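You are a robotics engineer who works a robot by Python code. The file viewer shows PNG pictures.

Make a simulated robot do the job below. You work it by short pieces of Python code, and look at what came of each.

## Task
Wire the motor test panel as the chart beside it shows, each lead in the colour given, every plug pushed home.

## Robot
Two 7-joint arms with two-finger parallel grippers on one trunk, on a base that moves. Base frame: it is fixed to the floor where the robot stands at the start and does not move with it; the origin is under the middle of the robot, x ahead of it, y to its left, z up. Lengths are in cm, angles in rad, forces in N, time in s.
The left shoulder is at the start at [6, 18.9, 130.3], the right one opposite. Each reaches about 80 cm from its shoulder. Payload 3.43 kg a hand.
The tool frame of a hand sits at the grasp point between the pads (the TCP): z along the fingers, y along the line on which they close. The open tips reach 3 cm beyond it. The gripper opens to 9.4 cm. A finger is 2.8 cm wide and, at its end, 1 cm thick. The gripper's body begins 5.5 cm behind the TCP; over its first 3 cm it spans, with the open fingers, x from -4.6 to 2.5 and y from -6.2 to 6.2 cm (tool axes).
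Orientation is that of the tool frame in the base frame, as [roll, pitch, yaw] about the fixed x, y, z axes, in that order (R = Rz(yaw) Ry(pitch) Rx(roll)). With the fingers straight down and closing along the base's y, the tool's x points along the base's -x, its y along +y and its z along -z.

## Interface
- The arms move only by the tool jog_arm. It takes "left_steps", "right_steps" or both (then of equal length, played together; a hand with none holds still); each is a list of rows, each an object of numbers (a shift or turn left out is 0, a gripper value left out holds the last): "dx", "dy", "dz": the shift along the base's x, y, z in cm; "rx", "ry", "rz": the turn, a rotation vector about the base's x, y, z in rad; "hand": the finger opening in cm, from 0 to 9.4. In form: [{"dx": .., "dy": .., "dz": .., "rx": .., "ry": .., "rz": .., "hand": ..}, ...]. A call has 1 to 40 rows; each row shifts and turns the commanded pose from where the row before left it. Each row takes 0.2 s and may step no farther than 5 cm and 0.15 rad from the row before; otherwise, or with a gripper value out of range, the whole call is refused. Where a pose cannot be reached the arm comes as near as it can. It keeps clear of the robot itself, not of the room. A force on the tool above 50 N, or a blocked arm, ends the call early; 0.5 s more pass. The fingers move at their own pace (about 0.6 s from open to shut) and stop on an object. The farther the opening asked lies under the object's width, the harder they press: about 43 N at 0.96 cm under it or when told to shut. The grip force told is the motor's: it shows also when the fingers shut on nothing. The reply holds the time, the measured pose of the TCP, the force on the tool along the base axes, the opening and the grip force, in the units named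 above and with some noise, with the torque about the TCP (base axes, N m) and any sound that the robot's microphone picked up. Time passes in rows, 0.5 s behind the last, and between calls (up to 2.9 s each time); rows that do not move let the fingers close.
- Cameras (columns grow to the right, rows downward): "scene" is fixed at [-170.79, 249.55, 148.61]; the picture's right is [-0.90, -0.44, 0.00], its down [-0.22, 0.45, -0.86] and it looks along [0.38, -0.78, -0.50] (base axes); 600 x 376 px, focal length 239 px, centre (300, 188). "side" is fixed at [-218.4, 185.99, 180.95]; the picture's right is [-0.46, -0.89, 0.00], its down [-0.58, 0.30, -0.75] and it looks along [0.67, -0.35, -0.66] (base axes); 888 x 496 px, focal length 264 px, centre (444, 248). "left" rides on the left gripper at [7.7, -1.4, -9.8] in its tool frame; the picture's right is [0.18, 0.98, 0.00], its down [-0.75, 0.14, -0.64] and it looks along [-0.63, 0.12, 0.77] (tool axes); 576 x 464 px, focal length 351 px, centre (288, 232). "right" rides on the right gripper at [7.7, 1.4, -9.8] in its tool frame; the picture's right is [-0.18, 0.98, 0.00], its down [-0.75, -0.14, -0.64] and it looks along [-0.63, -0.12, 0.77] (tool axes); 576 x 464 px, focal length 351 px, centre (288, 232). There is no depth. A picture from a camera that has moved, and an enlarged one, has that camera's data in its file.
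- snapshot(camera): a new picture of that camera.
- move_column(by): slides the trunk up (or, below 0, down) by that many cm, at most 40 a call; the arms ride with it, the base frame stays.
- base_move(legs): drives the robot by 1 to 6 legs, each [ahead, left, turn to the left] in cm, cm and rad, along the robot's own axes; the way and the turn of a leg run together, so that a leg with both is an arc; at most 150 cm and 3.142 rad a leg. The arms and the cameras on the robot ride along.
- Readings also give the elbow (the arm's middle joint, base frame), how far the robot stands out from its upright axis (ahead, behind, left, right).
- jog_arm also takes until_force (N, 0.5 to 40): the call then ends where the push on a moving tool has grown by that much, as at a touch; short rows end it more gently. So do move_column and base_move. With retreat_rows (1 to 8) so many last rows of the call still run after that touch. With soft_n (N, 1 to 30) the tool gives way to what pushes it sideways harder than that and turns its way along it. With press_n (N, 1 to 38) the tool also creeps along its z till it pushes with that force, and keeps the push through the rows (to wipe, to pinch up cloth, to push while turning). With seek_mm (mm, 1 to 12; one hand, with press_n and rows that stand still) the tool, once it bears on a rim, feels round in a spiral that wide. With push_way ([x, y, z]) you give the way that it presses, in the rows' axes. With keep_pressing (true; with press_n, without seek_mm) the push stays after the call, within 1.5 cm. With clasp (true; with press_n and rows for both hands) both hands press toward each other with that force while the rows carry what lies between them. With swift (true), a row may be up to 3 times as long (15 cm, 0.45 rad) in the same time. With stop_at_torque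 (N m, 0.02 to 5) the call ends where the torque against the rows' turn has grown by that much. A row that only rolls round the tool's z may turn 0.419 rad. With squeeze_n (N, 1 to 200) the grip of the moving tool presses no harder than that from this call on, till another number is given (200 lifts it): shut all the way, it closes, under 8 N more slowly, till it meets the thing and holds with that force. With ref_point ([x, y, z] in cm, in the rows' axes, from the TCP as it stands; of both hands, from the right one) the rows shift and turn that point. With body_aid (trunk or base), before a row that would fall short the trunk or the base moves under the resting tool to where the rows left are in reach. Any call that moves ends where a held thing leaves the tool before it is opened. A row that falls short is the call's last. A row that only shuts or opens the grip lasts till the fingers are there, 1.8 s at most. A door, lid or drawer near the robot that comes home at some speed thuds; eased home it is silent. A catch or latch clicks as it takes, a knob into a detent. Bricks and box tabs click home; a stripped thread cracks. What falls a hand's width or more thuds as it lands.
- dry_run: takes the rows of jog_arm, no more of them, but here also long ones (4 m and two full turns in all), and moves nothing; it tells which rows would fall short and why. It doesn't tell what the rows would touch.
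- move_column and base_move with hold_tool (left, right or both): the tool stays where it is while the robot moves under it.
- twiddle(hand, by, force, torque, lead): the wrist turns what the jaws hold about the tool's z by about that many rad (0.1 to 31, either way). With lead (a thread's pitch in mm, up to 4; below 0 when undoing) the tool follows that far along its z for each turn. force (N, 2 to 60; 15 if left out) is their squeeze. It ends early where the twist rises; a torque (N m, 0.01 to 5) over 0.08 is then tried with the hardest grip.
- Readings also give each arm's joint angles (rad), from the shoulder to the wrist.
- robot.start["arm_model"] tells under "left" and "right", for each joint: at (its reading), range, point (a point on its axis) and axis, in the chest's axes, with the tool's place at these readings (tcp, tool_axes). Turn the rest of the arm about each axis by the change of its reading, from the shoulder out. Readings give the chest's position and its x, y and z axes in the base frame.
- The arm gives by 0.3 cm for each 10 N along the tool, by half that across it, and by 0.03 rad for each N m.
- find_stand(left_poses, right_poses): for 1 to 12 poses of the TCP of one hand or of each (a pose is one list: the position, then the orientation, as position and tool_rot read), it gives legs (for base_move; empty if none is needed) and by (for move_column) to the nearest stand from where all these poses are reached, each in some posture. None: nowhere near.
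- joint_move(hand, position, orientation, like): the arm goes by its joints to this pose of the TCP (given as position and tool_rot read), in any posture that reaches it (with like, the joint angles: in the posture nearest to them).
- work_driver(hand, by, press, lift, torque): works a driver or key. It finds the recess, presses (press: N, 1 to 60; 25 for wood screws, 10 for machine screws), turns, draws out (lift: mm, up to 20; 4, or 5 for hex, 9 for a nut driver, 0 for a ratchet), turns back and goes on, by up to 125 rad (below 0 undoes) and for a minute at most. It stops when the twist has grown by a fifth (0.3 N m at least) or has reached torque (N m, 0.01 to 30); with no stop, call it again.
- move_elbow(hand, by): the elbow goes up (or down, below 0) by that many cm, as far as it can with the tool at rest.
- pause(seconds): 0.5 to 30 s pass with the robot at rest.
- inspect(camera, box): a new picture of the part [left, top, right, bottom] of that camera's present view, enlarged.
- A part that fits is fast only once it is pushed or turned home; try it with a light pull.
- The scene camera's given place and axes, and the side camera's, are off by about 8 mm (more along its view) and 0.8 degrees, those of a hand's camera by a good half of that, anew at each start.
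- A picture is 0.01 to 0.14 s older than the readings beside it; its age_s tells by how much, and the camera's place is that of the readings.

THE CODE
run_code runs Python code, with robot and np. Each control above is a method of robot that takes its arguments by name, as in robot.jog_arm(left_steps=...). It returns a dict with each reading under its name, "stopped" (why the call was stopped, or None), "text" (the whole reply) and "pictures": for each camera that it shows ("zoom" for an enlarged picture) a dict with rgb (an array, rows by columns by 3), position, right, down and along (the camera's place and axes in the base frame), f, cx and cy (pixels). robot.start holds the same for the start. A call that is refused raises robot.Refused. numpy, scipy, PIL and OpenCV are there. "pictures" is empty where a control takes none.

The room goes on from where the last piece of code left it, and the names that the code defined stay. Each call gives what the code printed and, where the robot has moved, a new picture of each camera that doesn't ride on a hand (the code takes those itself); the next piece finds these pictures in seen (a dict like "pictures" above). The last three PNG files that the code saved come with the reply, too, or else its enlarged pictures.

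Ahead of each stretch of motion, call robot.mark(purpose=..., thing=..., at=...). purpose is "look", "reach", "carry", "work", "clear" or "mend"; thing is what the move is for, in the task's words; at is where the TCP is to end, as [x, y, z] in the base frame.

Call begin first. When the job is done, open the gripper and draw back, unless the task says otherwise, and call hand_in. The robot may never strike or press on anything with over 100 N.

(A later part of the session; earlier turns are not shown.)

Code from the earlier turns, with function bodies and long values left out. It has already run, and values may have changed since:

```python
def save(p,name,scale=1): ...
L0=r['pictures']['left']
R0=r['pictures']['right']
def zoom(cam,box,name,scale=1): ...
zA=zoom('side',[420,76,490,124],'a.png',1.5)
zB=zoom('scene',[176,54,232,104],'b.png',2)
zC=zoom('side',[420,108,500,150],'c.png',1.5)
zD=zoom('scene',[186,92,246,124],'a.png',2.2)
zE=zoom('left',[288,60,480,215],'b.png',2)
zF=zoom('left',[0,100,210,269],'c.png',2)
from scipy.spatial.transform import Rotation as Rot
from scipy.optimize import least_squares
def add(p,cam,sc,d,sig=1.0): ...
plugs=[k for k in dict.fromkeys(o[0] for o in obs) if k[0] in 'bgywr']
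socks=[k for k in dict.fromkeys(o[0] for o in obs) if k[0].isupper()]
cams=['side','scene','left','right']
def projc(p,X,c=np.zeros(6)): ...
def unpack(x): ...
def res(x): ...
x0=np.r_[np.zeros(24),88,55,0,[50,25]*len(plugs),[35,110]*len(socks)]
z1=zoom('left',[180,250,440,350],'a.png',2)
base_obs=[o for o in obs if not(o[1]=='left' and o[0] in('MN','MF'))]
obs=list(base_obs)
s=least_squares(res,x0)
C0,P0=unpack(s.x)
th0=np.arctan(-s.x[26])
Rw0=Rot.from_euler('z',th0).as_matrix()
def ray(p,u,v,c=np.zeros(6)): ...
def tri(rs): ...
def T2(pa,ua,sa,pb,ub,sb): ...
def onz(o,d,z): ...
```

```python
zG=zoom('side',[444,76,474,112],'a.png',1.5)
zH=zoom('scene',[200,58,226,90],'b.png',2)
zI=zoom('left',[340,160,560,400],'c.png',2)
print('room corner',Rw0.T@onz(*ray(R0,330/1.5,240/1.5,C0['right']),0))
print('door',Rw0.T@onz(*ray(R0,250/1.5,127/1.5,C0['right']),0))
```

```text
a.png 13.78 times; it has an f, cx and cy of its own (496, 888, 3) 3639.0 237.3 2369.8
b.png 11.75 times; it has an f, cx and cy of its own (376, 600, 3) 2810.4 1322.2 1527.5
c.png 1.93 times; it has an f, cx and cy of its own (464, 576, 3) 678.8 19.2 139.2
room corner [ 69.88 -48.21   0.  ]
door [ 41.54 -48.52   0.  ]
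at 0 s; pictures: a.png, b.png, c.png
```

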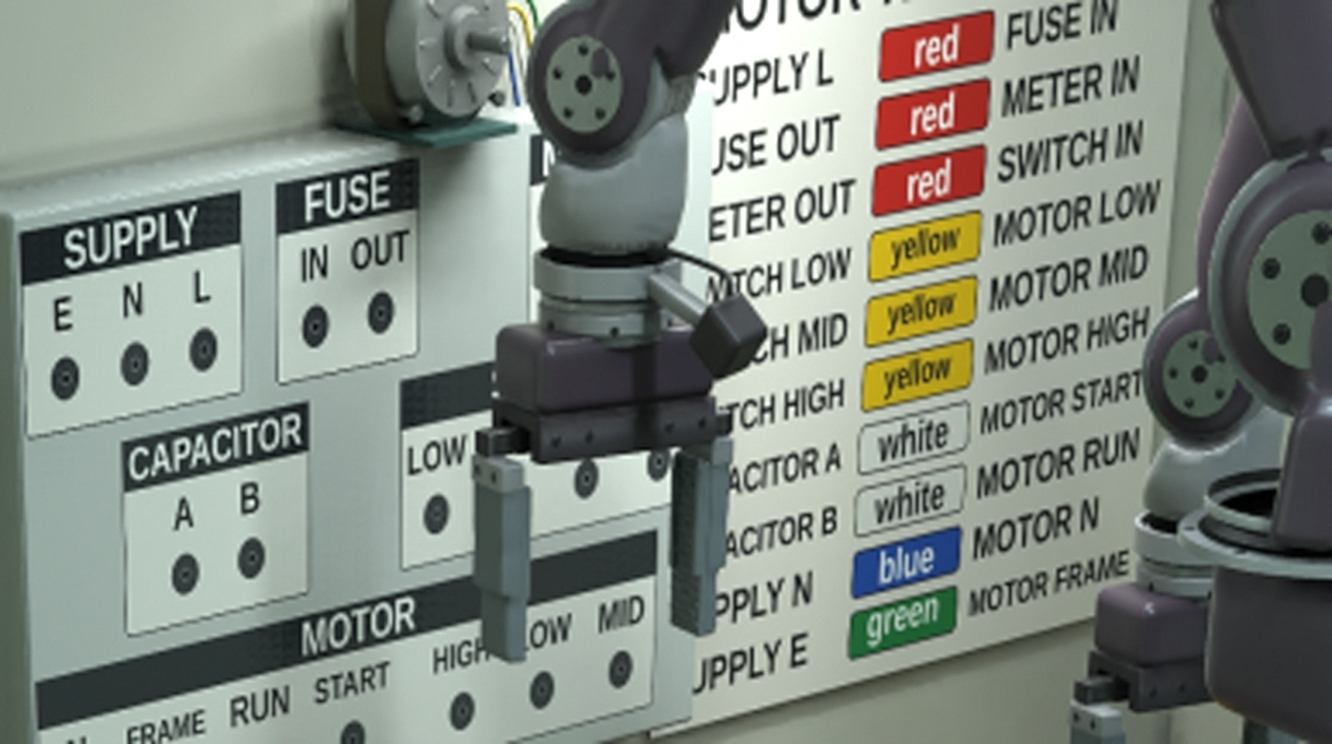

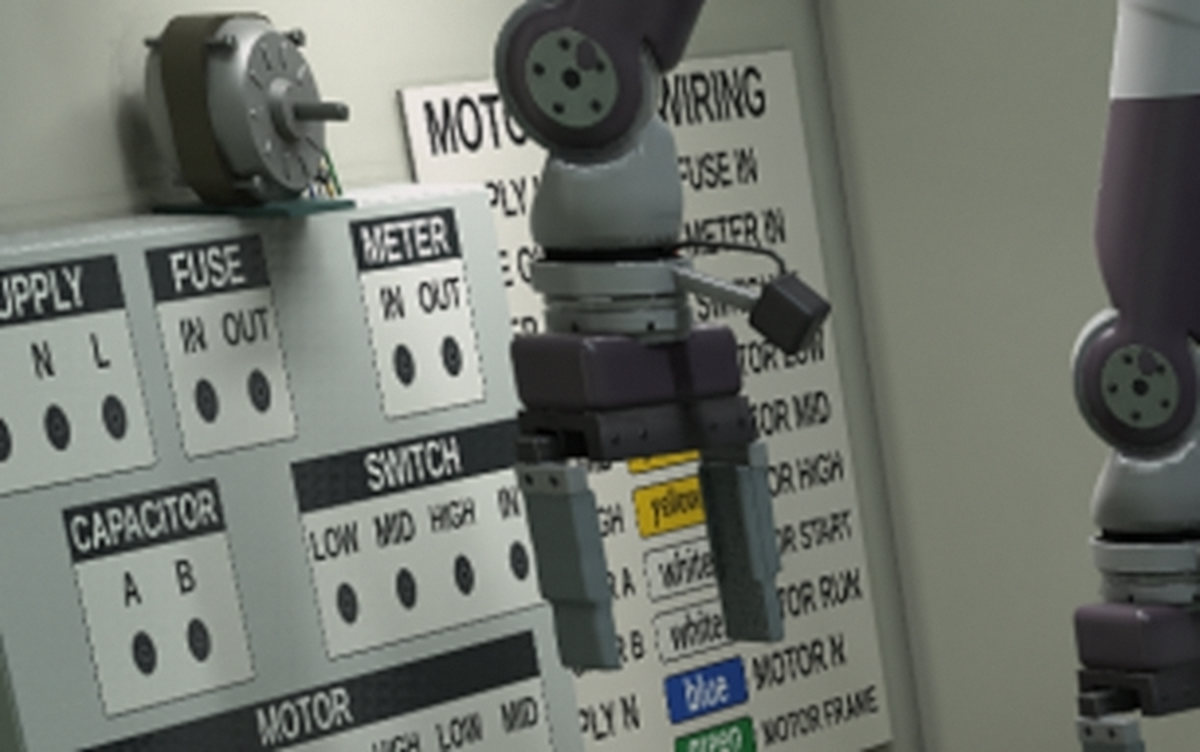

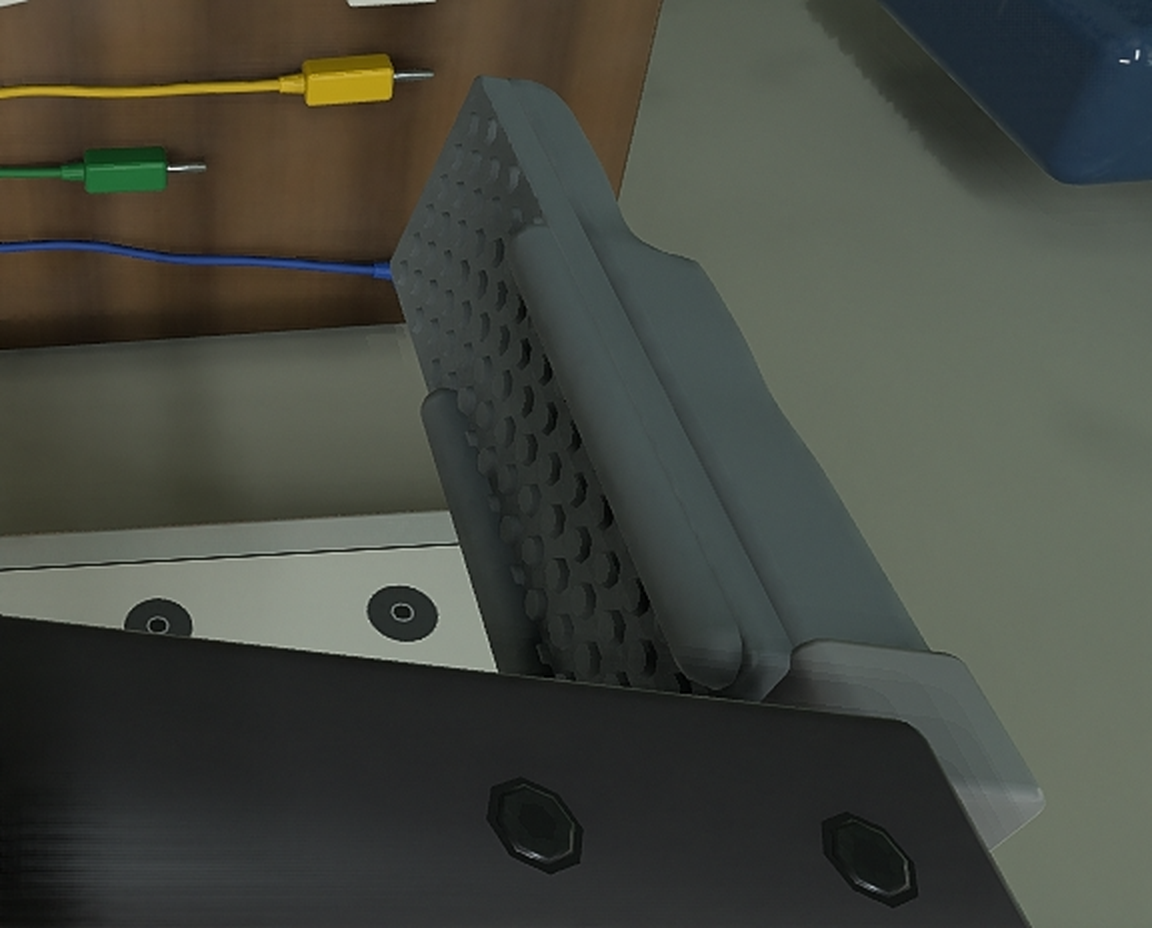

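```python
st=robot.start
def Rrpy(r): return Rot.from_euler('xyz',r).as_matrix()
def tool_ray(p,u,v,T,R):
    o,d=ray(p,u,v); return R.T@(o-T),R.T@d
TL=np.array(st['left_position']); RL=Rrpy(st['left_tool_rot'])
for nm,p,uv,z in [('tip +x+y',zI,(481/2,76/2),3),('tip -x+y',zI,(391/2,268/2),3),('rail +y',zI,(912/2,720/2),-5.5),('rail -y',L0,(72/1.5,440/1.5),-5.5),('tip +x-y',zF,(926/2,214/2),3),('tip -x-y',zF,(936/2,530/2),3)]:
    o,d=tool_ray(p,*uv,TL,RL); print(nm,onz(o,d,z))
AM=st['arm_model']
def fk(h,q):
    m=AM[h]; R=np.eye(3); t=np.zeros(3); pts=[]; axs=[]
    for i in range(7):
        p=np.array(m['point'][i]); a=np.array(m['axis'][i]); a=a/np.linalg.norm(a)
        pts.append(R@p+t); axs.append(R@a)
        Ri=Rot.from_rotvec(a*(q[i]-m['at'][i])).as_matrix()
        t=R@(p-Ri@p)+t; R=R@Ri
    return R@np.array(m['tcp'])+t,R@np.array(m['tool_axes']).T,np.array(pts),np.array(axs)
def ik(h,q,T,R,n=30):
    q=np.array(q,float); rg=np.array(AM[h]['range'])
    for _ in range(n):
        t,r,pts,axs=fk(h,q)
        e=np.r_[(T-t)/30,Rot.from_matrix(R@r.T).as_rotvec()]
        if np.linalg.norm(e)<1e-4: break
        J=np.vstack([np.cross(axs,t-pts).T/30,axs.T]); W=np.ones(7)
        for k in range(3):
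            Jw=J*W; dq=W*(Jw.T@np.linalg.solve(Jw@Jw.T+1e-4*np.eye(6),e))
            bad=((q+dq<rg[:,0]+0.03)&(dq<0))|((q+dq>rg[:,1]-0.03)&(dq>0))
            if not bad.any(): break
            W[bad]=0
        dq*=min(1,0.3/np.abs(dq).max()) if np.abs(dq).max()>0 else 1
        q=np.clip(q+dq,rg[:,0]+0.02,rg[:,1]-0.02)
    return q,np.linalg.norm(e)
# tool orientation, camera on top: heading az (wall frame), fingers phi below level
def Rtool(az,phi,roll=0):
    z=np.array([np.cos(phi),0,-np.sin(phi)]); x=np.array([np.sin(phi),0,np.cos(phi)]); y=np.cross(z,x)
    return Rot.from_euler('z',az).as_matrix()@Rot.from_euler('x',roll).as_matrix()@np.array([x,y,z]).T
D=np.radians
def rows_between(T0,R0_,T1,R1,rv=None,ms=4.5,mr=0.14):
    if rv is None: rv=Rot.from_matrix(R1@R0_.T).as_rotvec()
    n=int(max(1,np.ceil(np.linalg.norm(T1-T0)/ms),np.ceil(np.linalg.norm(rv)/mr)))
    d=(T1-T0)/n; r=rv/n
    return [dict(dx=d[0],dy=d[1],dz=d[2],rx=r[0],ry=r[1],rz=r[2]) for _ in range(n)]
T1=Rw0@np.array([58,28,96.]); R1=Rw0@Rtool(D(80),D(30))
rows=rows_between(TL,RL,T1,R1); print(len(rows))
r=robot.dry_run(left_steps=rows); print(r)
```

```text
tip +x+y [0.84 4.9  3.  ]
tip -x+y [-1.94  4.88  3.  ]
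rail +y [ 1.8   4.86 -5.5 ]
rail -y [ 1.81 -4.8  -5.5 ]
tip +x-y [ 0.9  -4.76  3.  ]
tip -x-y [-1.84 -4.77  3.  ]
13
{'stopped': None, 'text': 'left hand would fall short: row 11, 12, 13 (row 11: joint 6 at its end (1 is at the shoulder); short by 0.6 cm and 0.035 rad; another posture of the arm reaches the last pose; with body_aid the robot looks for a place from which the rows are in reach)', 'left hand would fall short': 'row 11, 12, 13 (row 11: joint 6 at its end (1 is at the shoulder); short by 0.6 cm and 0.035 rad; another posture of the arm reaches the last pose; with body_aid the robot looks for a place from which the rows are in reach)', 'pictures': {}}
at 0 s; pictures: scene, side
```

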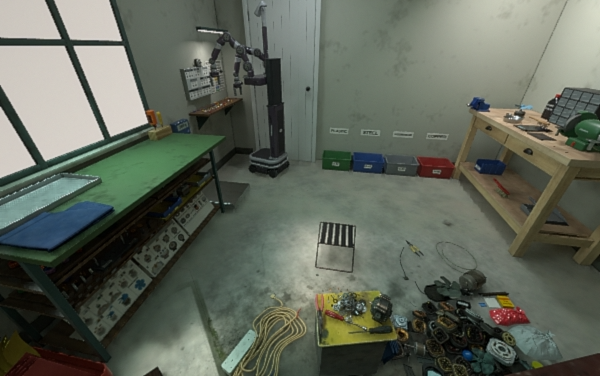

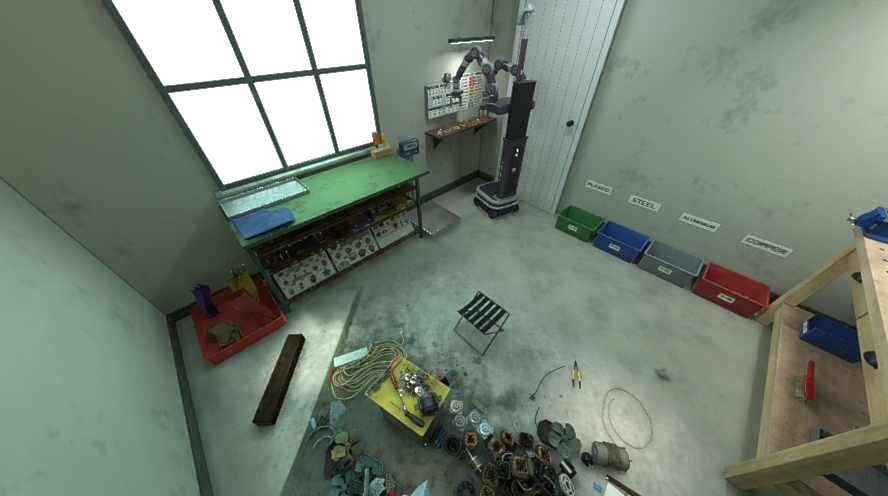

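```python
def ik_best(h,T,R,q0,n=60):
    # posture with best margins, by constrained least squares
    rg=np.array(AM[h]['range']); mid=rg.mean(1); half=(rg[:,1]-rg[:,0])/2
    def f(q):
        t,r,_,_=fk(h,q)
        return np.r_[(T-t)*3,Rot.from_matrix(R@r.T).as_rotvec()*100,0.3*((q-mid)/half)**3]
    s=least_squares(f,np.clip(q0,rg[:,0]+.01,rg[:,1]-.01),bounds=(rg[:,0],rg[:,1]),max_nfev=n)
    return s.x,np.linalg.norm(s.fun[:6])
PH=D(32)
def test(h,base,zc,p,az,q0,roll=0):
    R=Rtool(az,PH,roll); T=np.array(p)-2.5*R[:,2]+1.0*R[:,0]
    q,e=ik_best(h,T-np.array([base[0],base[1],zc]),R,q0)
    pts=fk(h,q)[2]+np.array([base[0],base[1],zc])
    print(h,p,round(np.degrees(az)),q,round(e,2),'elbow',pts[3].round(0),'wrist',pts[5].round(0)); return q
qL=np.array([-0.3,1.2,0.5,1.0,-1.8,-1.2,-2.3]); qR=np.array([-0.3,1.2,0.5,1.0,1.8,-1.2,2.3])
for base,zc in [((8,18),130),((8,18),118),((14,18),130)]:
    print(base,zc)
    for sg in(1,-1):
        test('left',base,zc,(60,39,86.4),D(85),qL*np.array([1,1,1,1,sg,1,sg]))
    q=test('left',base,zc,(60,39,86.4),D(85),qL*np.array([1,1,1,1,-1,1,1]))
    for p in [(56,30,92),(65,17,102.5),(65,25,112),(65,30,121.7),(65,44,102.5)]:
        test('left',base,zc,p,0,np.array([-0.3,1.,0.5,1.0,0.5,-.8,-2.7]))
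```

```text
(8, 18) 130
left (60, 39, 86.4) 85 [-0.76  2.39 -0.45  0.14 -2.86 -2.01 -3.  ] 158.76 elbow [ 32.  20. 110.] wrist [50.  3. 99.]
left (60, 39, 86.4) 85 [-0.36  1.66  0.25  0.63  2.11 -1.25  2.54] 0.0 elbow [ 42.  26. 120.] wrist [58. 20. 99.]
left (60, 39, 86.4) 85 [-0.37  1.66 -0.22  1.61  1.68 -0.99 -3.  ] 28.7 elbow [ 44.  25. 127.] wrist [ 49.  23. 100.]
left (56, 30, 92) 0 [-0.3   1.54 -0.21  2.24  0.25 -1.43 -3.  ] 1.8 elbow [ 45.  27. 131.] wrist [ 37.  30. 105.]
left (65, 17, 102.5) 0 [-0.51  1.21 -0.21  2.1   0.41 -0.99 -3.  ] 15.19 elbow [ 40.  22. 141.] wrist [ 44.  20. 114.]
left (65, 25, 112) 0 [-0.26  0.89 -0.21  2.3   0.16 -0.85 -3.  ] 15.24 elbow [ 38.  30. 150.] wrist [ 46.  28. 124.]
left (65, 30, 121.7) 0 [-0.1  -0.31  1.34  1.27 -0.08 -0.16 -3.  ] 10.66 elbow [ 24.  36. 150.] wrist [ 47.  33. 135.]
left (65, 44, 102.5) 0 [ 0.22  0.29  1.44  1.03 -0.32 -0.64 -3.  ] 0.01 elbow [ 33.  41. 139.] wrist [ 46.  44. 116.]
(8, 18) 118
left (60, 39, 86.4) 85 [-0.73  1.34  0.76  0.03 -2.86 -2.01 -3.  ] 159.03 elbow [ 34.  18. 111.] wrist [53.  2. 99.]
left (60, 39, 86.4) 85 [-0.36  1.04  0.78  0.65  2.12 -1.29  2.48] 0.0 elbow [ 40.  27. 119.] wrist [58. 20. 99.]
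left (60, 39, 86.4) 85 [-0.37  1.36 -0.22  1.9   1.69 -1.02 -3.  ] 30.0 elbow [ 43.  25. 125.] wrist [49. 23. 98.]
left (56, 30, 92) 0 [-0.31  1.14 -0.21  2.55  0.26 -1.34 -3.  ] 4.3 elbow [ 42.  28. 131.] wrist [ 36.  30. 105.]
left (65, 17, 102.5) 0 [-0.44  0.86 -0.21  2.25  0.3  -0.8  -3.  ] 21.87 elbow [ 36.  26. 139.] wrist [ 45.  22. 114.]
left (65, 25, 112) 0 [-0.18 -0.31  1.3   1.24 -0.03 -0.08 -3.  ] 17.3 elbow [ 24.  35. 139.] wrist [ 47.  31. 125.]
left (65, 30, 121.7) 0 [-0.2   0.1   0.18  1.94 -1.98  0.19 -1.04] 0.0 elbow [ 23.  35. 148.] wrist [ 46.  30. 135.]
left (65, 44, 102.5) 0 [ 0.22  0.15  0.93  1.61 -0.36 -0.57 -2.96] 0.0 elbow [ 31.  41. 138.] wrist [ 46.  44. 116.]
(14, 18) 130
left (60, 39, 86.4) 85 [-0.97  2.58 -0.45  0.03 -2.86 -2.01 -3.  ] 149.44 elbow [ 31.  20. 105.] wrist [45.  0. 93.]
left (60, 39, 86.4) 85 [-0.41  1.34  0.78  0.57  2.1  -1.2   2.69] 0.0 elbow [ 45.  26. 122.] wrist [58. 20. 99.]
left (60, 39, 86.4) 85 [-0.42  1.66 -0.22  1.68  1.77 -0.99 -3.  ] 18.29 elbow [ 49.  24. 127.] wrist [ 53.  22. 100.]
left (56, 30, 92) 0 [-0.37  1.07  0.75  1.83  0.32 -1.49 -2.96] 0.0 elbow [ 46.  26. 130.] wrist [ 37.  30. 105.]
left (65, 17, 102.5) 0 [-0.63  1.19 -0.21  2.26  0.56 -1.11 -3.  ] 8.35 elbow [ 44.  19. 142.] wrist [ 45.  18. 115.]
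left (65, 25, 112) 0 [-0.39  0.87 -0.21  2.53  0.32 -1.08 -3.  ] 11.67 elbow [ 43.  27. 151.] wrist [ 45.  26. 124.]
left (65, 30, 121.7) 0 [-0.1  -0.31  1.04  1.79 -0.06 -0.37 -3.  ] 12.36 elbow [ 28.  36. 155.] wrist [ 47.  34. 135.]
left (65, 44, 102.5) 0 [ 0.28  0.05  1.66  1.14 -0.37 -0.72 -3.  ] 1.03 elbow [ 35.  41. 140.] wrist [ 46.  44. 116.]
at 0 s; pictures: none, as the robot has not moved
```

```python
qP=np.array([-0.36,1.3,0.5,0.8,2.1,-1.25,2.5]); qI=np.array([-0.3,.8,0.8,1.3,0.6,-.8,2.7])
for base,zc in [((10,18),130),((10,18),140),((16,18),130),((16,18),140)]:
    print(base,zc)
    test('left',base,zc,(60,39,86.4),D(85),qP)
    test('right',base,zc,(60,2,86.4),D(-85),qP)
    for p in [(56,30,92),(65,17,102.5),(65,25,112),(65,30,121.7),(65,37,102.5)]:
        test('left',base,zc,p,0,qI)
    test('left',base,zc,(65,37,102.5),0,qI,D(20))
    test('left',base,zc,(65,30,121.7),0,qI,D(20))
```

```text
(10, 18) 130
left (60, 39, 86.4) 85 [-0.37  1.54  0.46  0.62  2.1  -1.23  2.6 ] 0.0 elbow [ 43.  26. 121.] wrist [58. 20. 99.]
right (60, 2, 86.4) -85 [-0.48  1.69  0.22  0.63  2.2  -1.32  2.57] 0.0 elbow [ 42.  13. 120.] wrist [58. 21. 99.]
left (56, 30, 92) 0 [-0.37  0.5   1.66  0.91  0.46 -0.93  3.  ] 10.08 elbow [ 33.  30. 132.] wrist [ 39.  28. 106.]
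left (65, 17, 102.5) 0 [-0.58  0.44  1.27  1.02  0.82 -0.69  2.79] 0.0 elbow [ 34.  25. 139.] wrist [ 46.  17. 116.]
left (65, 25, 112) 0 [-0.37  0.13  1.08  1.51  0.55 -0.63  2.89] 0.0 elbow [ 33.  30. 148.] wrist [ 46.  25. 125.]
left (65, 30, 121.7) 0 [-0.22  0.12  0.54  1.96  0.39 -0.5   2.92] 0.0 elbow [ 30.  34. 156.] wrist [ 46.  30. 135.]
left (65, 37, 102.5) 0 [-0.05  0.11  1.66  0.96  0.17 -0.6   3.  ] 6.54 elbow [ 32.  36. 139.] wrist [ 46.  35. 116.]
left (65, 37, 102.5) 0 [-0.14  0.46  1.1   1.43  0.38 -0.91  2.67] 0.0 elbow [ 39.  34. 141.] wrist [ 46.  33. 115.]
left (65, 30, 121.7) 0 [-0.35  0.22  0.45  1.97  0.86 -0.66  2.3 ] 0.0 elbow [ 31.  31. 156.] wrist [ 46.  26. 134.]
(10, 18) 140
left (60, 39, 86.4) 85 [-0.37  2.3  -0.21  0.34  2.14 -1.3   2.44] 4.42 elbow [ 38.  28. 119.] wrist [ 57.  21. 101.]
right (60, 2, 86.4) -85 [-0.47  2.28 -0.21  0.34  2.21 -1.35  2.46] 8.57 elbow [ 38.  10. 119.] wrist [ 56.  20. 102.]
left (56, 30, 92) 0 [-0.36  1.13  1.66  0.22  0.46 -0.88  3.  ] 7.4 elbow [ 31.  31. 131.] wrist [ 38.  28. 104.]
left (65, 17, 102.5) 0 [-0.58  0.83  1.27  0.7   0.76 -0.74  2.86] 0.0 elbow [ 36.  24. 140.] wrist [ 46.  17. 116.]
left (65, 25, 112) 0 [-0.37  0.4   1.24  1.23  0.46 -0.76  3.  ] 0.0 elbow [ 36.  29. 150.] wrist [ 46.  25. 125.]
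left (65, 30, 121.7) 0 [-0.22  0.08  1.12  1.54  0.32 -0.63  3.  ] 0.0 elbow [ 33.  33. 158.] wrist [ 46.  30. 135.]
left (65, 37, 102.5) 0 [-0.06  0.61  1.66  0.56  0.17 -0.69  3.  ] 7.79 elbow [ 35.  36. 140.] wrist [ 47.  35. 116.]
left (65, 37, 102.5) 0 [-0.14  0.83  1.14  1.1   0.36 -0.98  2.71] 0.0 elbow [ 41.  33. 141.] wrist [ 46.  33. 115.]
left (65, 30, 121.7) 0 [-0.35  0.25  0.93  1.62  0.72 -0.78  2.48] 0.0 elbow [ 35.  30. 158.] wrist [ 46.  26. 134.]
(16, 18) 130
left (60, 39, 86.4) 85 [-0.43  1.27  0.91  0.56  2.1  -1.19  2.73] 0.0 elbow [ 46.  26. 123.] wrist [58. 20. 99.]
right (60, 2, 86.4) -85 [-0.54  1.37  0.72  0.59  2.21 -1.26  2.71] 0.0 elbow [ 45.  13. 122.] wrist [58. 21. 99.]
left (56, 30, 92) 0 [-0.48  0.44  1.66  1.09  0.58 -1.01  3.  ] 17.64 elbow [ 38.  28. 133.] wrist [ 40.  27. 106.]
left (65, 17, 102.5) 0 [-0.68  0.35  1.27  1.27  0.82 -0.83  2.93] 0.0 elbow [ 38.  23. 141.] wrist [ 46.  17. 116.]
left (65, 25, 112) 0 [-0.45  0.1   0.96  1.84  0.54 -0.8   3.  ] 0.0 elbow [ 37.  29. 151.] wrist [ 46.  25. 125.]
left (65, 30, 121.7) 0 [-0.27 -0.01  0.54  2.19  0.4  -0.61  2.95] 0.0 elbow [ 32.  34. 158.] wrist [ 46.  30. 135.]
left (65, 37, 102.5) 0 [-0.07 -0.03  1.66  1.28  0.18 -0.77  3.  ] 8.76 elbow [ 37.  36. 142.] wrist [ 47.  35. 116.]
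left (65, 37, 102.5) 0 [-0.17  0.42  1.1   1.67  0.37 -1.1   2.76] 0.0 elbow [ 44.  33. 142.] wrist [ 46.  33. 115.]
left (65, 30, 121.7) 0 [-0.43  0.07  0.51  2.15  0.87 -0.74  2.38] 0.0 elbow [ 33.  31. 157.] wrist [ 46.  26. 134.]
(16, 18) 140
left (60, 39, 86.4) 85 [-0.43  1.92  0.25  0.56  2.11 -1.19  2.72] 0.0 elbow [ 46.  26. 123.] wrist [58. 20. 99.]
right (60, 2, 86.4) -85 [-0.54  2.12 -0.    0.46  2.23 -1.32  2.62] 0.0 elbow [ 44.  12. 121.] wrist [58. 21. 99.]
left (56, 30, 92) 0 [-0.51  1.14  1.66  0.34  0.6  -1.01  3.  ] 15.05 elbow [ 36.  29. 131.] wrist [ 39.  27. 104.]
left (65, 17, 102.5) 0 [-0.68  0.73  1.31  0.92  0.77 -0.88  3.  ] 0.0 elbow [ 40.  22. 142.] wrist [ 46.  17. 116.]
left (65, 25, 112) 0 [-0.45  0.12  1.57  1.22  0.54 -0.8   3.  ] 0.01 elbow [ 37.  29. 151.] wrist [ 46.  25. 125.]
left (65, 30, 121.7) 0 [-0.27 -0.2   1.34  1.66  0.36 -0.69  3.  ] 0.01 elbow [ 34.  33. 159.] wrist [ 46.  30. 135.]
left (65, 37, 102.5) 0 [-0.07  0.5   1.66  0.89  0.16 -0.9   3.  ] 10.82 elbow [ 41.  35. 142.] wrist [ 47.  35. 116.]
left (65, 37, 102.5) 0 [-0.17  0.8   1.15  1.33  0.36 -1.18  2.79] 0.0 elbow [ 46.  32. 142.] wrist [ 46.  33. 115.]
left (65, 30, 121.7) 0 [-0.43  0.19  0.89  1.89  0.71 -0.92  2.61] 0.0 elbow [ 39.  29. 160.] wrist [ 46.  26. 134.]
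at 0 s; pictures: none, as the robot has not moved
```

```python
zJ=zoom('right',[370,120,490,250],'a.png',1.5)
zK=zoom('right',[90,160,210,290],'b.png',1.5)
zL=zoom('left',[100,120,220,250],'c.png',1.5)
```

```text
a.png 3.57 times; it has an f, cx and cy of its own (464, 576, 3) 1253.2 -218.8 399.8
b.png 3.57 times; it has an f, cx and cy of its own (464, 576, 3) 1253.2 780.6 257.0
c.png 3.57 times; it has an f, cx and cy of its own (464, 576, 3) 1253.2 744.9 399.8
at 0 s; pictures: a.png, b.png, c.png
```

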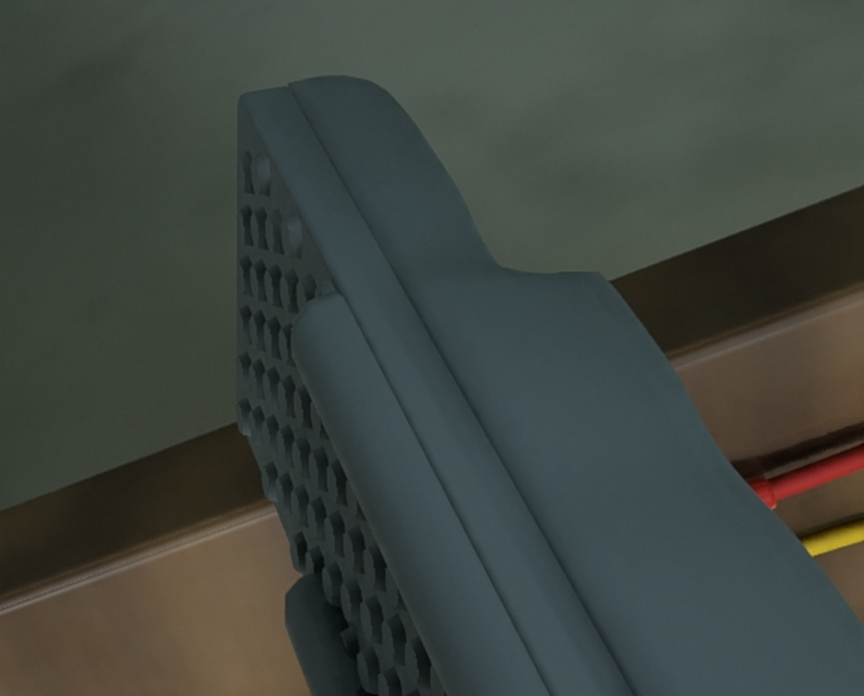

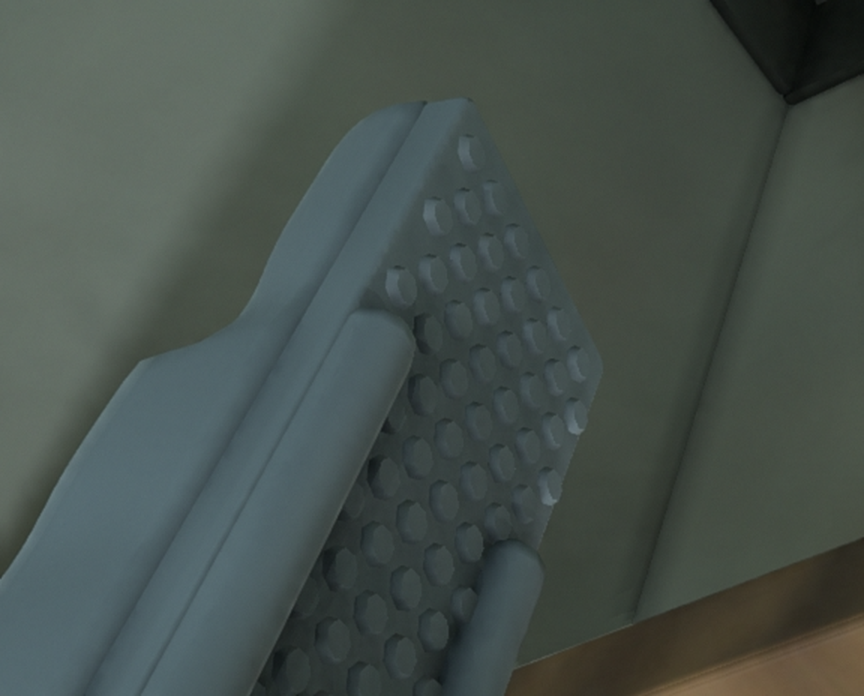

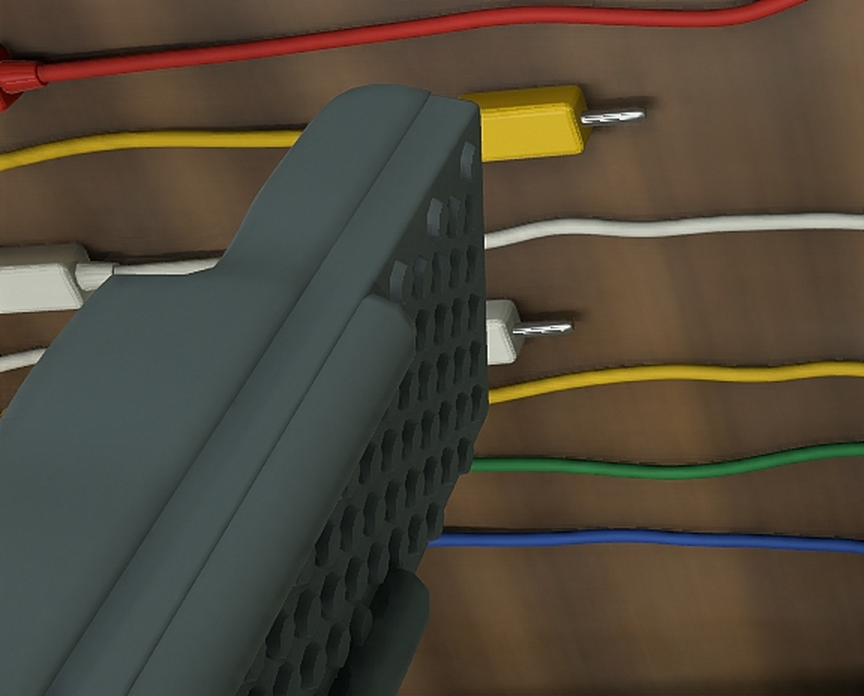

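```python
TR=np.array(st['right_position']); RR=Rrpy(st['right_tool_rot'])
for nm,p,uv,z in [('+x+y',zJ,(238/1.5,94/1.5),3),('-x+y',zJ,(236/1.5,425/1.5),3),('+x-y',zK,(472/1.5,96/1.5),3),('-x-y',zK,(604/1.5,368/1.5),3)]:
    o,d=tool_ray(p,*uv,TR,RR); print('R',nm,onz(o,d,z),o)
for nm,p,uv,z in [('+x-y',zL,(481/1.5,101/1.5),3),('-x-y',zL,(490/1.5,412/1.5),3)]:
    o,d=tool_ray(p,*uv,TL,RL); print('L',nm,onz(o,d,z),o)
for nm,p,uv,z in [('rail',R0,(757/1.5,452/1.5),-5.5),('rail',R0,(35/1.5,527/1.5),-5.5)]:
    o,d=tool_ray(p,*uv,TR,RR); print('R',nm,onz(o,d,z))
for p,R_ in((L0,RL),(R0,RR)): print(R_.T@np.array([p['right'],p['down'],p['along']]).T)
# fixed camera check of finger x: project finger tip corners for x=+-1.4
for p,c,sc in((zG,'side',1.5),(zH,'scene',2)):
    for y in(5.7,4.7,-4.7):
        print(c,y,[ (projc(p,TL+RL@np.array([x,y,3]),C0[c])*sc).round(0) for x in(1.4,-1.4)])
    print('axis',[(projc(p,TL+RL@np.array([0,0,z]),C0[c])*sc).round(0) for z in(-12,-13.5)],'cam',(projc(p,L0['position'],C0[c])*sc).round(0))
    print('j6',[(projc(p,TL+RL@np.array([0,0,-20.5])+y*np.array([-0.625,0.78,0]),C0[c])*sc).round(0) for y in(0,3,4)])
```

```text
R +x+y [1.05 4.47 3.  ] [ 7.65  1.5  -9.76]
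R -x+y [-1.9   4.48  3.  ] [ 7.65  1.5  -9.76]
R +x-y [ 1.04 -5.27  3.  ] [ 7.65  1.5  -9.76]
R -x-y [-1.77 -5.28  3.  ] [ 7.65  1.5  -9.76]
L +x-y [ 0.91 -4.75  3.  ] [ 7.67 -1.31 -9.81]
L -x-y [-1.86 -4.76  3.  ] [ 7.67 -1.31 -9.81]
R rail [ 1.68  4.6  -5.5 ]
R rail [ 1.83 -5.52 -5.5 ]
[[ 0.18 -0.75 -0.63]
 [ 0.98  0.14  0.12]
 [-0.   -0.64  0.77]]
[[-0.18 -0.75 -0.63]
 [ 0.98 -0.14 -0.12]
 [-0.   -0.64  0.77]]
side 5.7 [array([509., 664.]), array([481., 650.])]
side 4.7 [array([527., 662.]), array([499., 648.])]
side -4.7 [array([697., 637.]), array([668., 624.])]
axis [array([608., 286.]), array([608., 249.])] cam [714. 369.]
j6 [array([613.,  71.]), array([588.,  83.]), array([580.,  86.])]
scene 5.7 [array([608., 671.]), array([561., 667.])]
scene 4.7 [array([624., 668.]), array([577., 664.])]
scene -4.7 [array([770., 642.]), array([724., 639.])]
axis [array([615., 290.]), array([608., 252.])] cam [776. 349.]
j6 [array([579.,  74.]), array([572.,  77.]), array([570.,  78.])]
at 0 s; pictures: none, as the robot has not moved
```

```python
zM=zoom('side',[380,120,590,250],'a.png',1.5)
zN=zoom('scene',[160,80,330,220],'b.png',2)
```

```text
a.png 3.82 times; it has an f, cx and cy of its own (496, 888, 3) 1007.7 287.6 488.4
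b.png 2.69 times; it has an f, cx and cy of its own (376, 600, 3) 642.4 447.7 290.1
at 0 s; pictures: a.png, b.png
```

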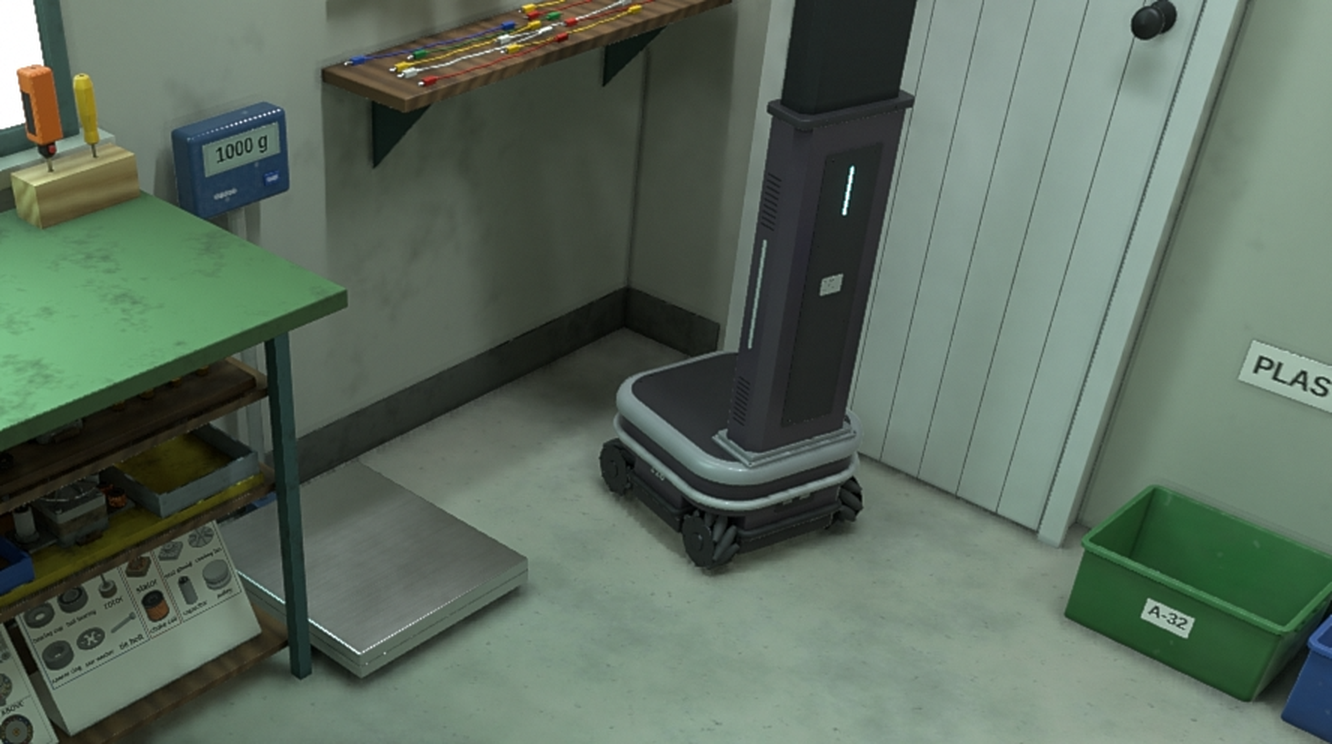

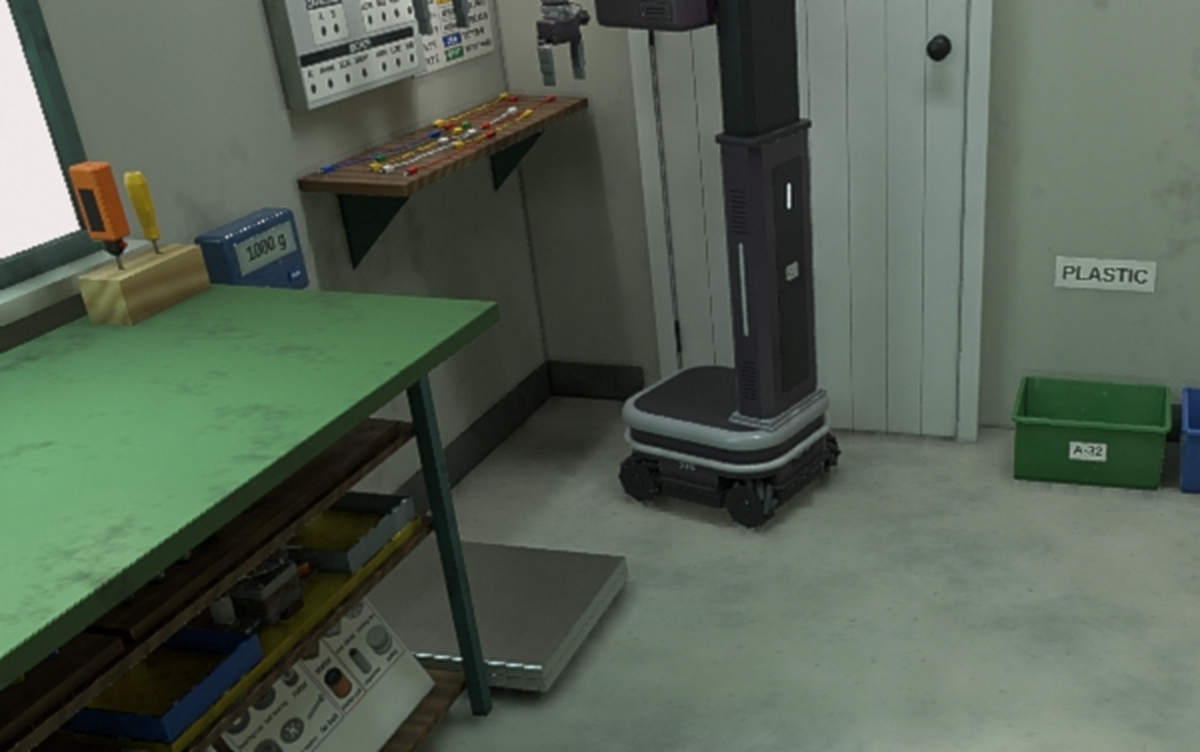

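```python
print('scale',T2(zM,(527,558),1.5,zN,(626,558),2),T2(zM,(361,655),1.5,zN,(544,667),2))
print('bench',T2(zM,(347,290),1.5,zN,(496,302),2))
print('knob',T2(zM,(1147,22),1.5,zN,(937,47),2))
print('display',T2(zM,(286,108),1.5,zN,(292,210),2))
for nm,a,b in[('wheel FL',(612,468),(638,478)),('wheel BL',(698,541),(745,503))]:
    print(nm,Rw0@T2(zM,a,1.5,zN,b,2)[0])
print('motor shaft',T2(zG,(507,45),1.5,zH,(345,111),2),'plate',T2(zG,(516,128),1.5,zH,(354,203),2))
```

```text
scale (array([ 8.25, 53.63,  7.37]), array([0.29, 0.29])) (array([ 7.82, 98.33,  7.93]), array([0.01, 0.01]))
bench (array([  3.74, 101.7 ,  81.51]), array([0.1, 0.1]))
knob (array([-46.76, -33.21, 102.44]), array([0.11, 0.11]))
display (array([62.95, 64.19, 84.03]), array([0.13, 0.13]))
wheel FL [13.95 20.48  7.66]
wheel BL [-16.78  19.6    7.18]
motor shaft (array([ 61.6 ,  18.87, 133.13]), array([0.01, 0.01])) plate (array([ 63.56,  16.19, 129.14]), array([0.01, 0.01]))
at 0 s; pictures: none, as the robot has not moved
```

```python
PH=D(32); ZT=2.8
def gvec(phi=PH,back=0.2,lift=0.08):
    c,s=np.cos(phi),np.sin(phi)
    fw=ZT*c+1.4*s+back-1.4; up=-ZT*s-1.4*c-lift+0.6
    return np.array([fw*s+up*c,0,fw*c-up*s])
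G=gvec(); print(G)
def pose(p,az,phi=PH,roll=0,g=None):
    R=Rtool(az,phi,roll); return np.array(p,float)-R@(G if g is None else g),R
def hand_spheres(h,T,R,w=2.4):
    S=[]
    for sy in(1,-1):
        for z in(2.4,1,-1,-3,-5):
            t=0.45 if z>0 else 0.75
            for x in(-0.95,0.95): S.append(([x,sy*(w/2+t),z],t))
    for x in(-4.1,-1,1.9):
        for y in(-4.5,-2,0,2,4.5):
            for z in(-6,-10): S.append(([x,y,z],0.5))
    sy=-1 if h=='left' else 1
    S+=[([8.6,sy*1.55,-10.9],2.5),([5.5,sy*1.0,-12],1.0),([0,0,-13],3.6),([0,0,-16.5],3.7),([0,0,-20.5],4.4)]
    return np.array([T+R@np.array(p) for p,r in S]),np.array([r for p,r in S])
def arm_spheres(pts):
    P=[];r=[]
    for (i,j,ra) in((1,2,5.5),(2,3,5.2),(3,4,4.8),(4,5,4.0)):
        for t in np.linspace(0,1,5): P.append(pts[i]*(1-t)+pts[j]*t); r.append(ra)
    return np.array(P),np.array(r)
BOX=dict(wall=([71.2,-60,0],[90,200,250]),panel=([66.3,-1,99],[72,46.6,128.7]),motor=([61.5,14,128.7],[72,25,139]),shelf=([47.5,-47,83],[72,49,85.8]),side=([-100,-70,0],[90,-49,250]))
def envd(P,r):
    o={}
    for k,(lo,hi) in BOX.items():
        lo=np.array(lo);hi=np.array(hi); q=np.maximum(lo-P,P-hi)
        o[k]=float((np.linalg.norm(np.maximum(q,0),axis=1)+np.minimum(q.max(1),0)-r).min())
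    return o
def allsph(h,q,ch,w=2.4):
    t,R,pts,_=fk(h,q); a,b=hand_spheres(h,t+ch,R,w); c,d=arm_spheres(pts+ch); return np.vstack([a,c]),np.r_[b,d]
def pair(A,B): return float((np.linalg.norm(A[0][:,None]-B[0][None],axis=2)-A[1][:,None]-B[1][None]).min())
def fmt(o): return {k:round(v,1) for k,v in o.items() if v<6}
def chk(ch,pl,pr,ql=qI,qr=qI):
    ch=np.array(ch,float); out=[]
    for h,p,q0 in(('left',pl,ql),('right',pr,qr)):
        q,e=ik_best(h,p[0]-ch,p[1],q0); S=allsph(h,q,ch); out.append((q,S)); print('  ',h,q,round(e,2),fmt(envd(*S)))
    print('   arms',round(pair(out[0][1],out[1][1]),1)); return out[0][0],out[1][0]
ch=(15,23,126)
print('pick R'); a1=chk(ch,pose((54,38,94),D(45),D(35),D(10)),pose((60.9,-4.85,86.4),D(-80)),qP,qP)
print('pick L'); a2=chk(ch,pose((62.46,31.4,86.4),D(80)),pose((53,1,91),D(-5),PH,D(-25)),qP,qI)
print('MF'); a3=chk(ch,pose((64.9,37.9,102.5),0,PH,D(25)),pose((60,15,108),D(10),PH,D(-25)))
print('SE'); a3=chk(ch,pose((52,60,104),D(15),PH,D(35)),pose((64.9,43.9,121.7),0,PH,D(0)))
```

```text
[-0.81  0.    2.77]
pick R
   left [-0.71  0.46  1.27  1.3   1.69 -0.98  2.8 ] 0.0 {}
   right [-0.27  0.99  1.16  0.61  1.89 -1.09  2.7 ] 0.0 {'panel': 3.9, 'shelf': 0.2}
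   arms 4.6
pick L
   left [-0.65  1.47  0.4   0.66  2.26 -1.36  2.6 ] 0.0 {'wall': 4.8, 'panel': 2.8, 'shelf': 0.2}
   right [-0.3   0.72  1.27  1.64  0.56 -1.47  2.92] 0.0 {'shelf': 4.1}
   arms 2.2
MF
   left [-0.36  0.31  1.06  1.7   0.64 -1.01  2.59] 0.0 {'wall': 5.2, 'panel': 0.3}
   right [-0.6   0.16  0.9   2.02  0.71 -1.02  2.59] 0.0 {'panel': 5.1}
   arms 7.0
SE
   left [ 0.4   0.25  1.1   2.08  0.19 -1.41  2.51] 0.0 {}
   right [-1.02  0.56  0.3   1.31  1.82 -0.84  1.91] 0.0 {'wall': 5.2, 'panel': 0.3}
   arms -1.1
at 0 s; pictures: none, as the robot has not moved
```

```python
ch=(15,23,130)
print('pick R'); a1=chk(ch,pose((54,41,95),D(45),D(35),D(10)),pose((60.9,-4.85,86.4),D(-80)),qP,qP)
print('pick L'); a2=chk(ch,pose((62.46,31.4,86.4),D(80)),pose((55,-1,91),D(0),PH,D(-30)),qP,qI)
print('MF'); a3=chk(ch,pose((58,59,110),D(0),PH,D(40)),pose((64.9,37.9,102.5),0,PH,D(10)))
print('SE'); a3=chk(ch,pose((64.9,43.9,121.7),0,PH,D(30)),pose((55,12,100),D(-20),PH,D(-10)))
qh=chk(ch,pose((54,41,95),D(45),D(35),D(10)),pose((56,-4,94),D(-78)),qP,qP)
q0={h:np.array(st[h+'_joint angles']) for h in('left','right')}
chn=np.array(ch,float)
for h,qq,oq in(('left',qh[0],allsph('right',q0['right'],chn,9.4)),('right',qh[1],allsph('left',qh[0],chn,9.4))):
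    for t in np.linspace(0,1,9):
        q=q0[h]*(1-t)+qq*t; S=allsph(h,q,chn,9.4); print(h,round(t,2),(fk(h,q)[0]+chn).round(0),fmt(envd(*S)),round(pair(S,oq),1))
```

```text
pick R
   left [-0.62  0.55  1.31  1.25  1.55 -0.97  2.9 ] 0.0 {}
   right [-0.27  1.19  1.04  0.54  1.88 -1.09  2.72] 0.0 {'panel': 3.9, 'shelf': 0.2}
   arms 6.4
pick L
   left [-0.65  1.72  0.17  0.63  2.27 -1.37  2.59] 0.0 {'wall': 4.8, 'panel': 2.8, 'shelf': 0.2}
   right [-0.1   0.93  1.22  1.46  0.36 -1.53  2.72] 0.0 {'shelf': 4.0}
   arms 5.2
MF
   left [ 0.46  0.29  0.95  2.05 -0.08 -1.3   2.35] 0.0 {}
   right [-0.91  0.55  1.28  0.74  1.23 -0.71  2.71] 0.0 {'wall': 5.2, 'panel': 0.3}
   arms 8.3
SE
   left [-0.17  0.05  0.54  2.2   0.61 -0.79  2.32] 0.0 {'wall': 5.2, 'panel': 0.3}
   right [-0.78  0.36  1.31  1.5   1.23 -1.03  2.97] 0.0 {}
   arms 8.9
   left [-0.62  0.55  1.31  1.25  1.55 -0.97  2.9 ] 0.0 {}
   right [-0.34  0.7   1.29  0.91  1.84 -1.06  2.87] 0.0 {}
   arms 4.6
left 0.0 [ 48.  64. 115.] {} 18.3
left 0.12 [ 55.  59. 112.] {} 17.3
left 0.25 [ 60.  54. 109.] {'wall': 5.7, 'panel': 4.1} 12.0
left 0.38 [ 63.  50. 106.] {'wall': 2.1, 'panel': 0.4} 8.5
left 0.5 [ 64.  46. 103.] {'wall': 1.1, 'panel': -1.3} 7.1
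left 0.62 [ 63.  42. 101.] {'wall': 3.0, 'panel': -1.3} 1.7
left 0.75 [61. 40. 99.] {'wall': 5.5, 'panel': 0.6} -3.5
left 0.88 [57. 39. 97.] {'panel': 5.6} -5.4
left 1.0 [53. 39. 97.] {} -3.2
right 0.0 [ 49.  28. 100.] {} -3.2
right 0.12 [53. 29. 98.] {} -2.3
right 0.25 [57. 29. 97.] {'panel': 3.8} -2.5
right 0.38 [61. 26. 97.] {'wall': 4.2, 'panel': 0.1, 'shelf': 6.0} -0.4
right 0.5 [64. 21. 96.] {'wall': 1.8, 'panel': -1.6, 'shelf': 5.3} 0.4
right 0.62 [65. 15. 96.] {'wall': 2.6, 'panel': -1.7, 'shelf': 5.2} 1.1
right 0.75 [64.  9. 96.] {'wall': 3.0, 'panel': -0.3, 'shelf': 5.6} 2.2
right 0.88 [61.  3. 96.] {'wall': 4.6, 'panel': 1.9} 3.3
right 1.0 [56. -2. 96.] {'panel': 4.9} 4.6
at 0 s; pictures: none, as the robot has not moved
```

```python
def allsph2(h,q,ch,Rc,w=2.4):
    P,r=allsph(h,q,np.zeros(3),w); return P@Rc.T+ch,r
Rc0=Rw0.T@np.array(st['chest axes']).T; ch0=Rw0.T@np.array(st['chest position'])
qh=chk(ch,pose((53,43,96),D(45),D(35),D(15)),pose((55,-4,95),D(-76),D(32),D(-5)),qP,qP)
for h,qq,oq in(('right',qh[1],allsph2('left',q0['left'],ch0,Rc0,9.4)),('left',qh[0],allsph2('right',qh[1],ch0,Rc0,9.4))):
    for t in np.linspace(0,1,9):
        q=q0[h]*(1-t)+qq*t; S=allsph2(h,q,ch0,Rc0,9.4); print(h,round(t,2),(Rc0@fk(h,q)[0]+ch0).round(0),fmt(envd(*S)),round(pair(S,oq),1))
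```

```text
left [-0.59  0.53  1.29  1.33  1.55 -0.98  2.83] 0.0 {}
   right [-0.35  0.67  1.27  1.    1.85 -1.06  2.8 ] 0.0 {}
   arms 5.0
right 0.0 [ 35.  -5. 100.] {} 18.3
right 0.12 [38. -4. 99.] {} 19.4
right 0.25 [42. -6. 98.] {} 20.5
right 0.38 [ 45. -10.  97.] {} 21.7
right 0.5 [ 46. -15.  97.] {} 22.5
right 0.62 [ 45. -21.  97.] {} 23.4
right 0.75 [ 43. -27.  97.] {} 24.3
right 0.88 [ 38. -32.  97.] {} 25.0
right 1.0 [ 31. -35.  97.] {} 25.6
left 0.0 [ 43.  30. 115.] {} 25.6
left 0.12 [ 48.  24. 112.] {} 25.3
left 0.25 [ 52.  18. 109.] {} 24.9
left 0.38 [ 53.  13. 106.] {} 20.9
left 0.5 [ 53.   9. 104.] {} 18.7
left 0.62 [ 51.   7. 101.] {} 15.6
left 0.75 [49.  6. 99.] {} 10.6
left 0.88 [45.  6. 98.] {} 7.2
left 1.0 [41.  7. 98.] {} 5.0
at 0 s; pictures: none, as the robot has not moved
```

```python
cur=dict(st); PICS={}
def upd(r,show=True):
    for k,v in r.items():
        if k not in('pictures','text'): cur[k]=v
    if show: print(r['text'])
    return r
def snap(h,key,name=None,scale=1.5):
    p=robot.snapshot(camera=h)['pictures'][h]; p['hand']=h; PICS[key]=p
    if name: save(p,name,scale)
    return p
Rc=np.array(st['chest axes']).T; cb=np.array(st['chest position'])
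for h,qq in(('right',qh[1]),('left',qh[0])):
    t,R,_,_=fk(h,qq); T=Rc@t+cb; R=Rc@R
    robot.mark(purpose='reach',thing='green lead',at=[float(v) for v in T])
    r=upd(robot.joint_move(hand=h,position=[float(v) for v in T],orientation=[float(v) for v in Rot.from_matrix(R).as_euler('xyz')],like=[float(v) for v in qq]),h=='left')
    print(h,T,Rot.from_matrix(R).as_euler('xyz'),r['stopped'])
    if r['stopped']: break
snap('left','L1','l.png'); snap('right','R1','r.png')
zoom('side',[420,60,510,130],'a.png',1.5)
```

```text
right [ 39.86 -24.89  97.36] [ 2.97 -1.01 -1.19] stopped (right hand): the force on the tool passed its limit at 58 N (the readings are from after the stop); the commanded pose is now the measured one
a.png 7.09 times; it has an f, cx and cy of its own (496, 888, 3) 1871.5 295.2 1332.1
at 2 s; hardest force stop 58 N; pictures: scene, side, l.png, r.png, a.png
```

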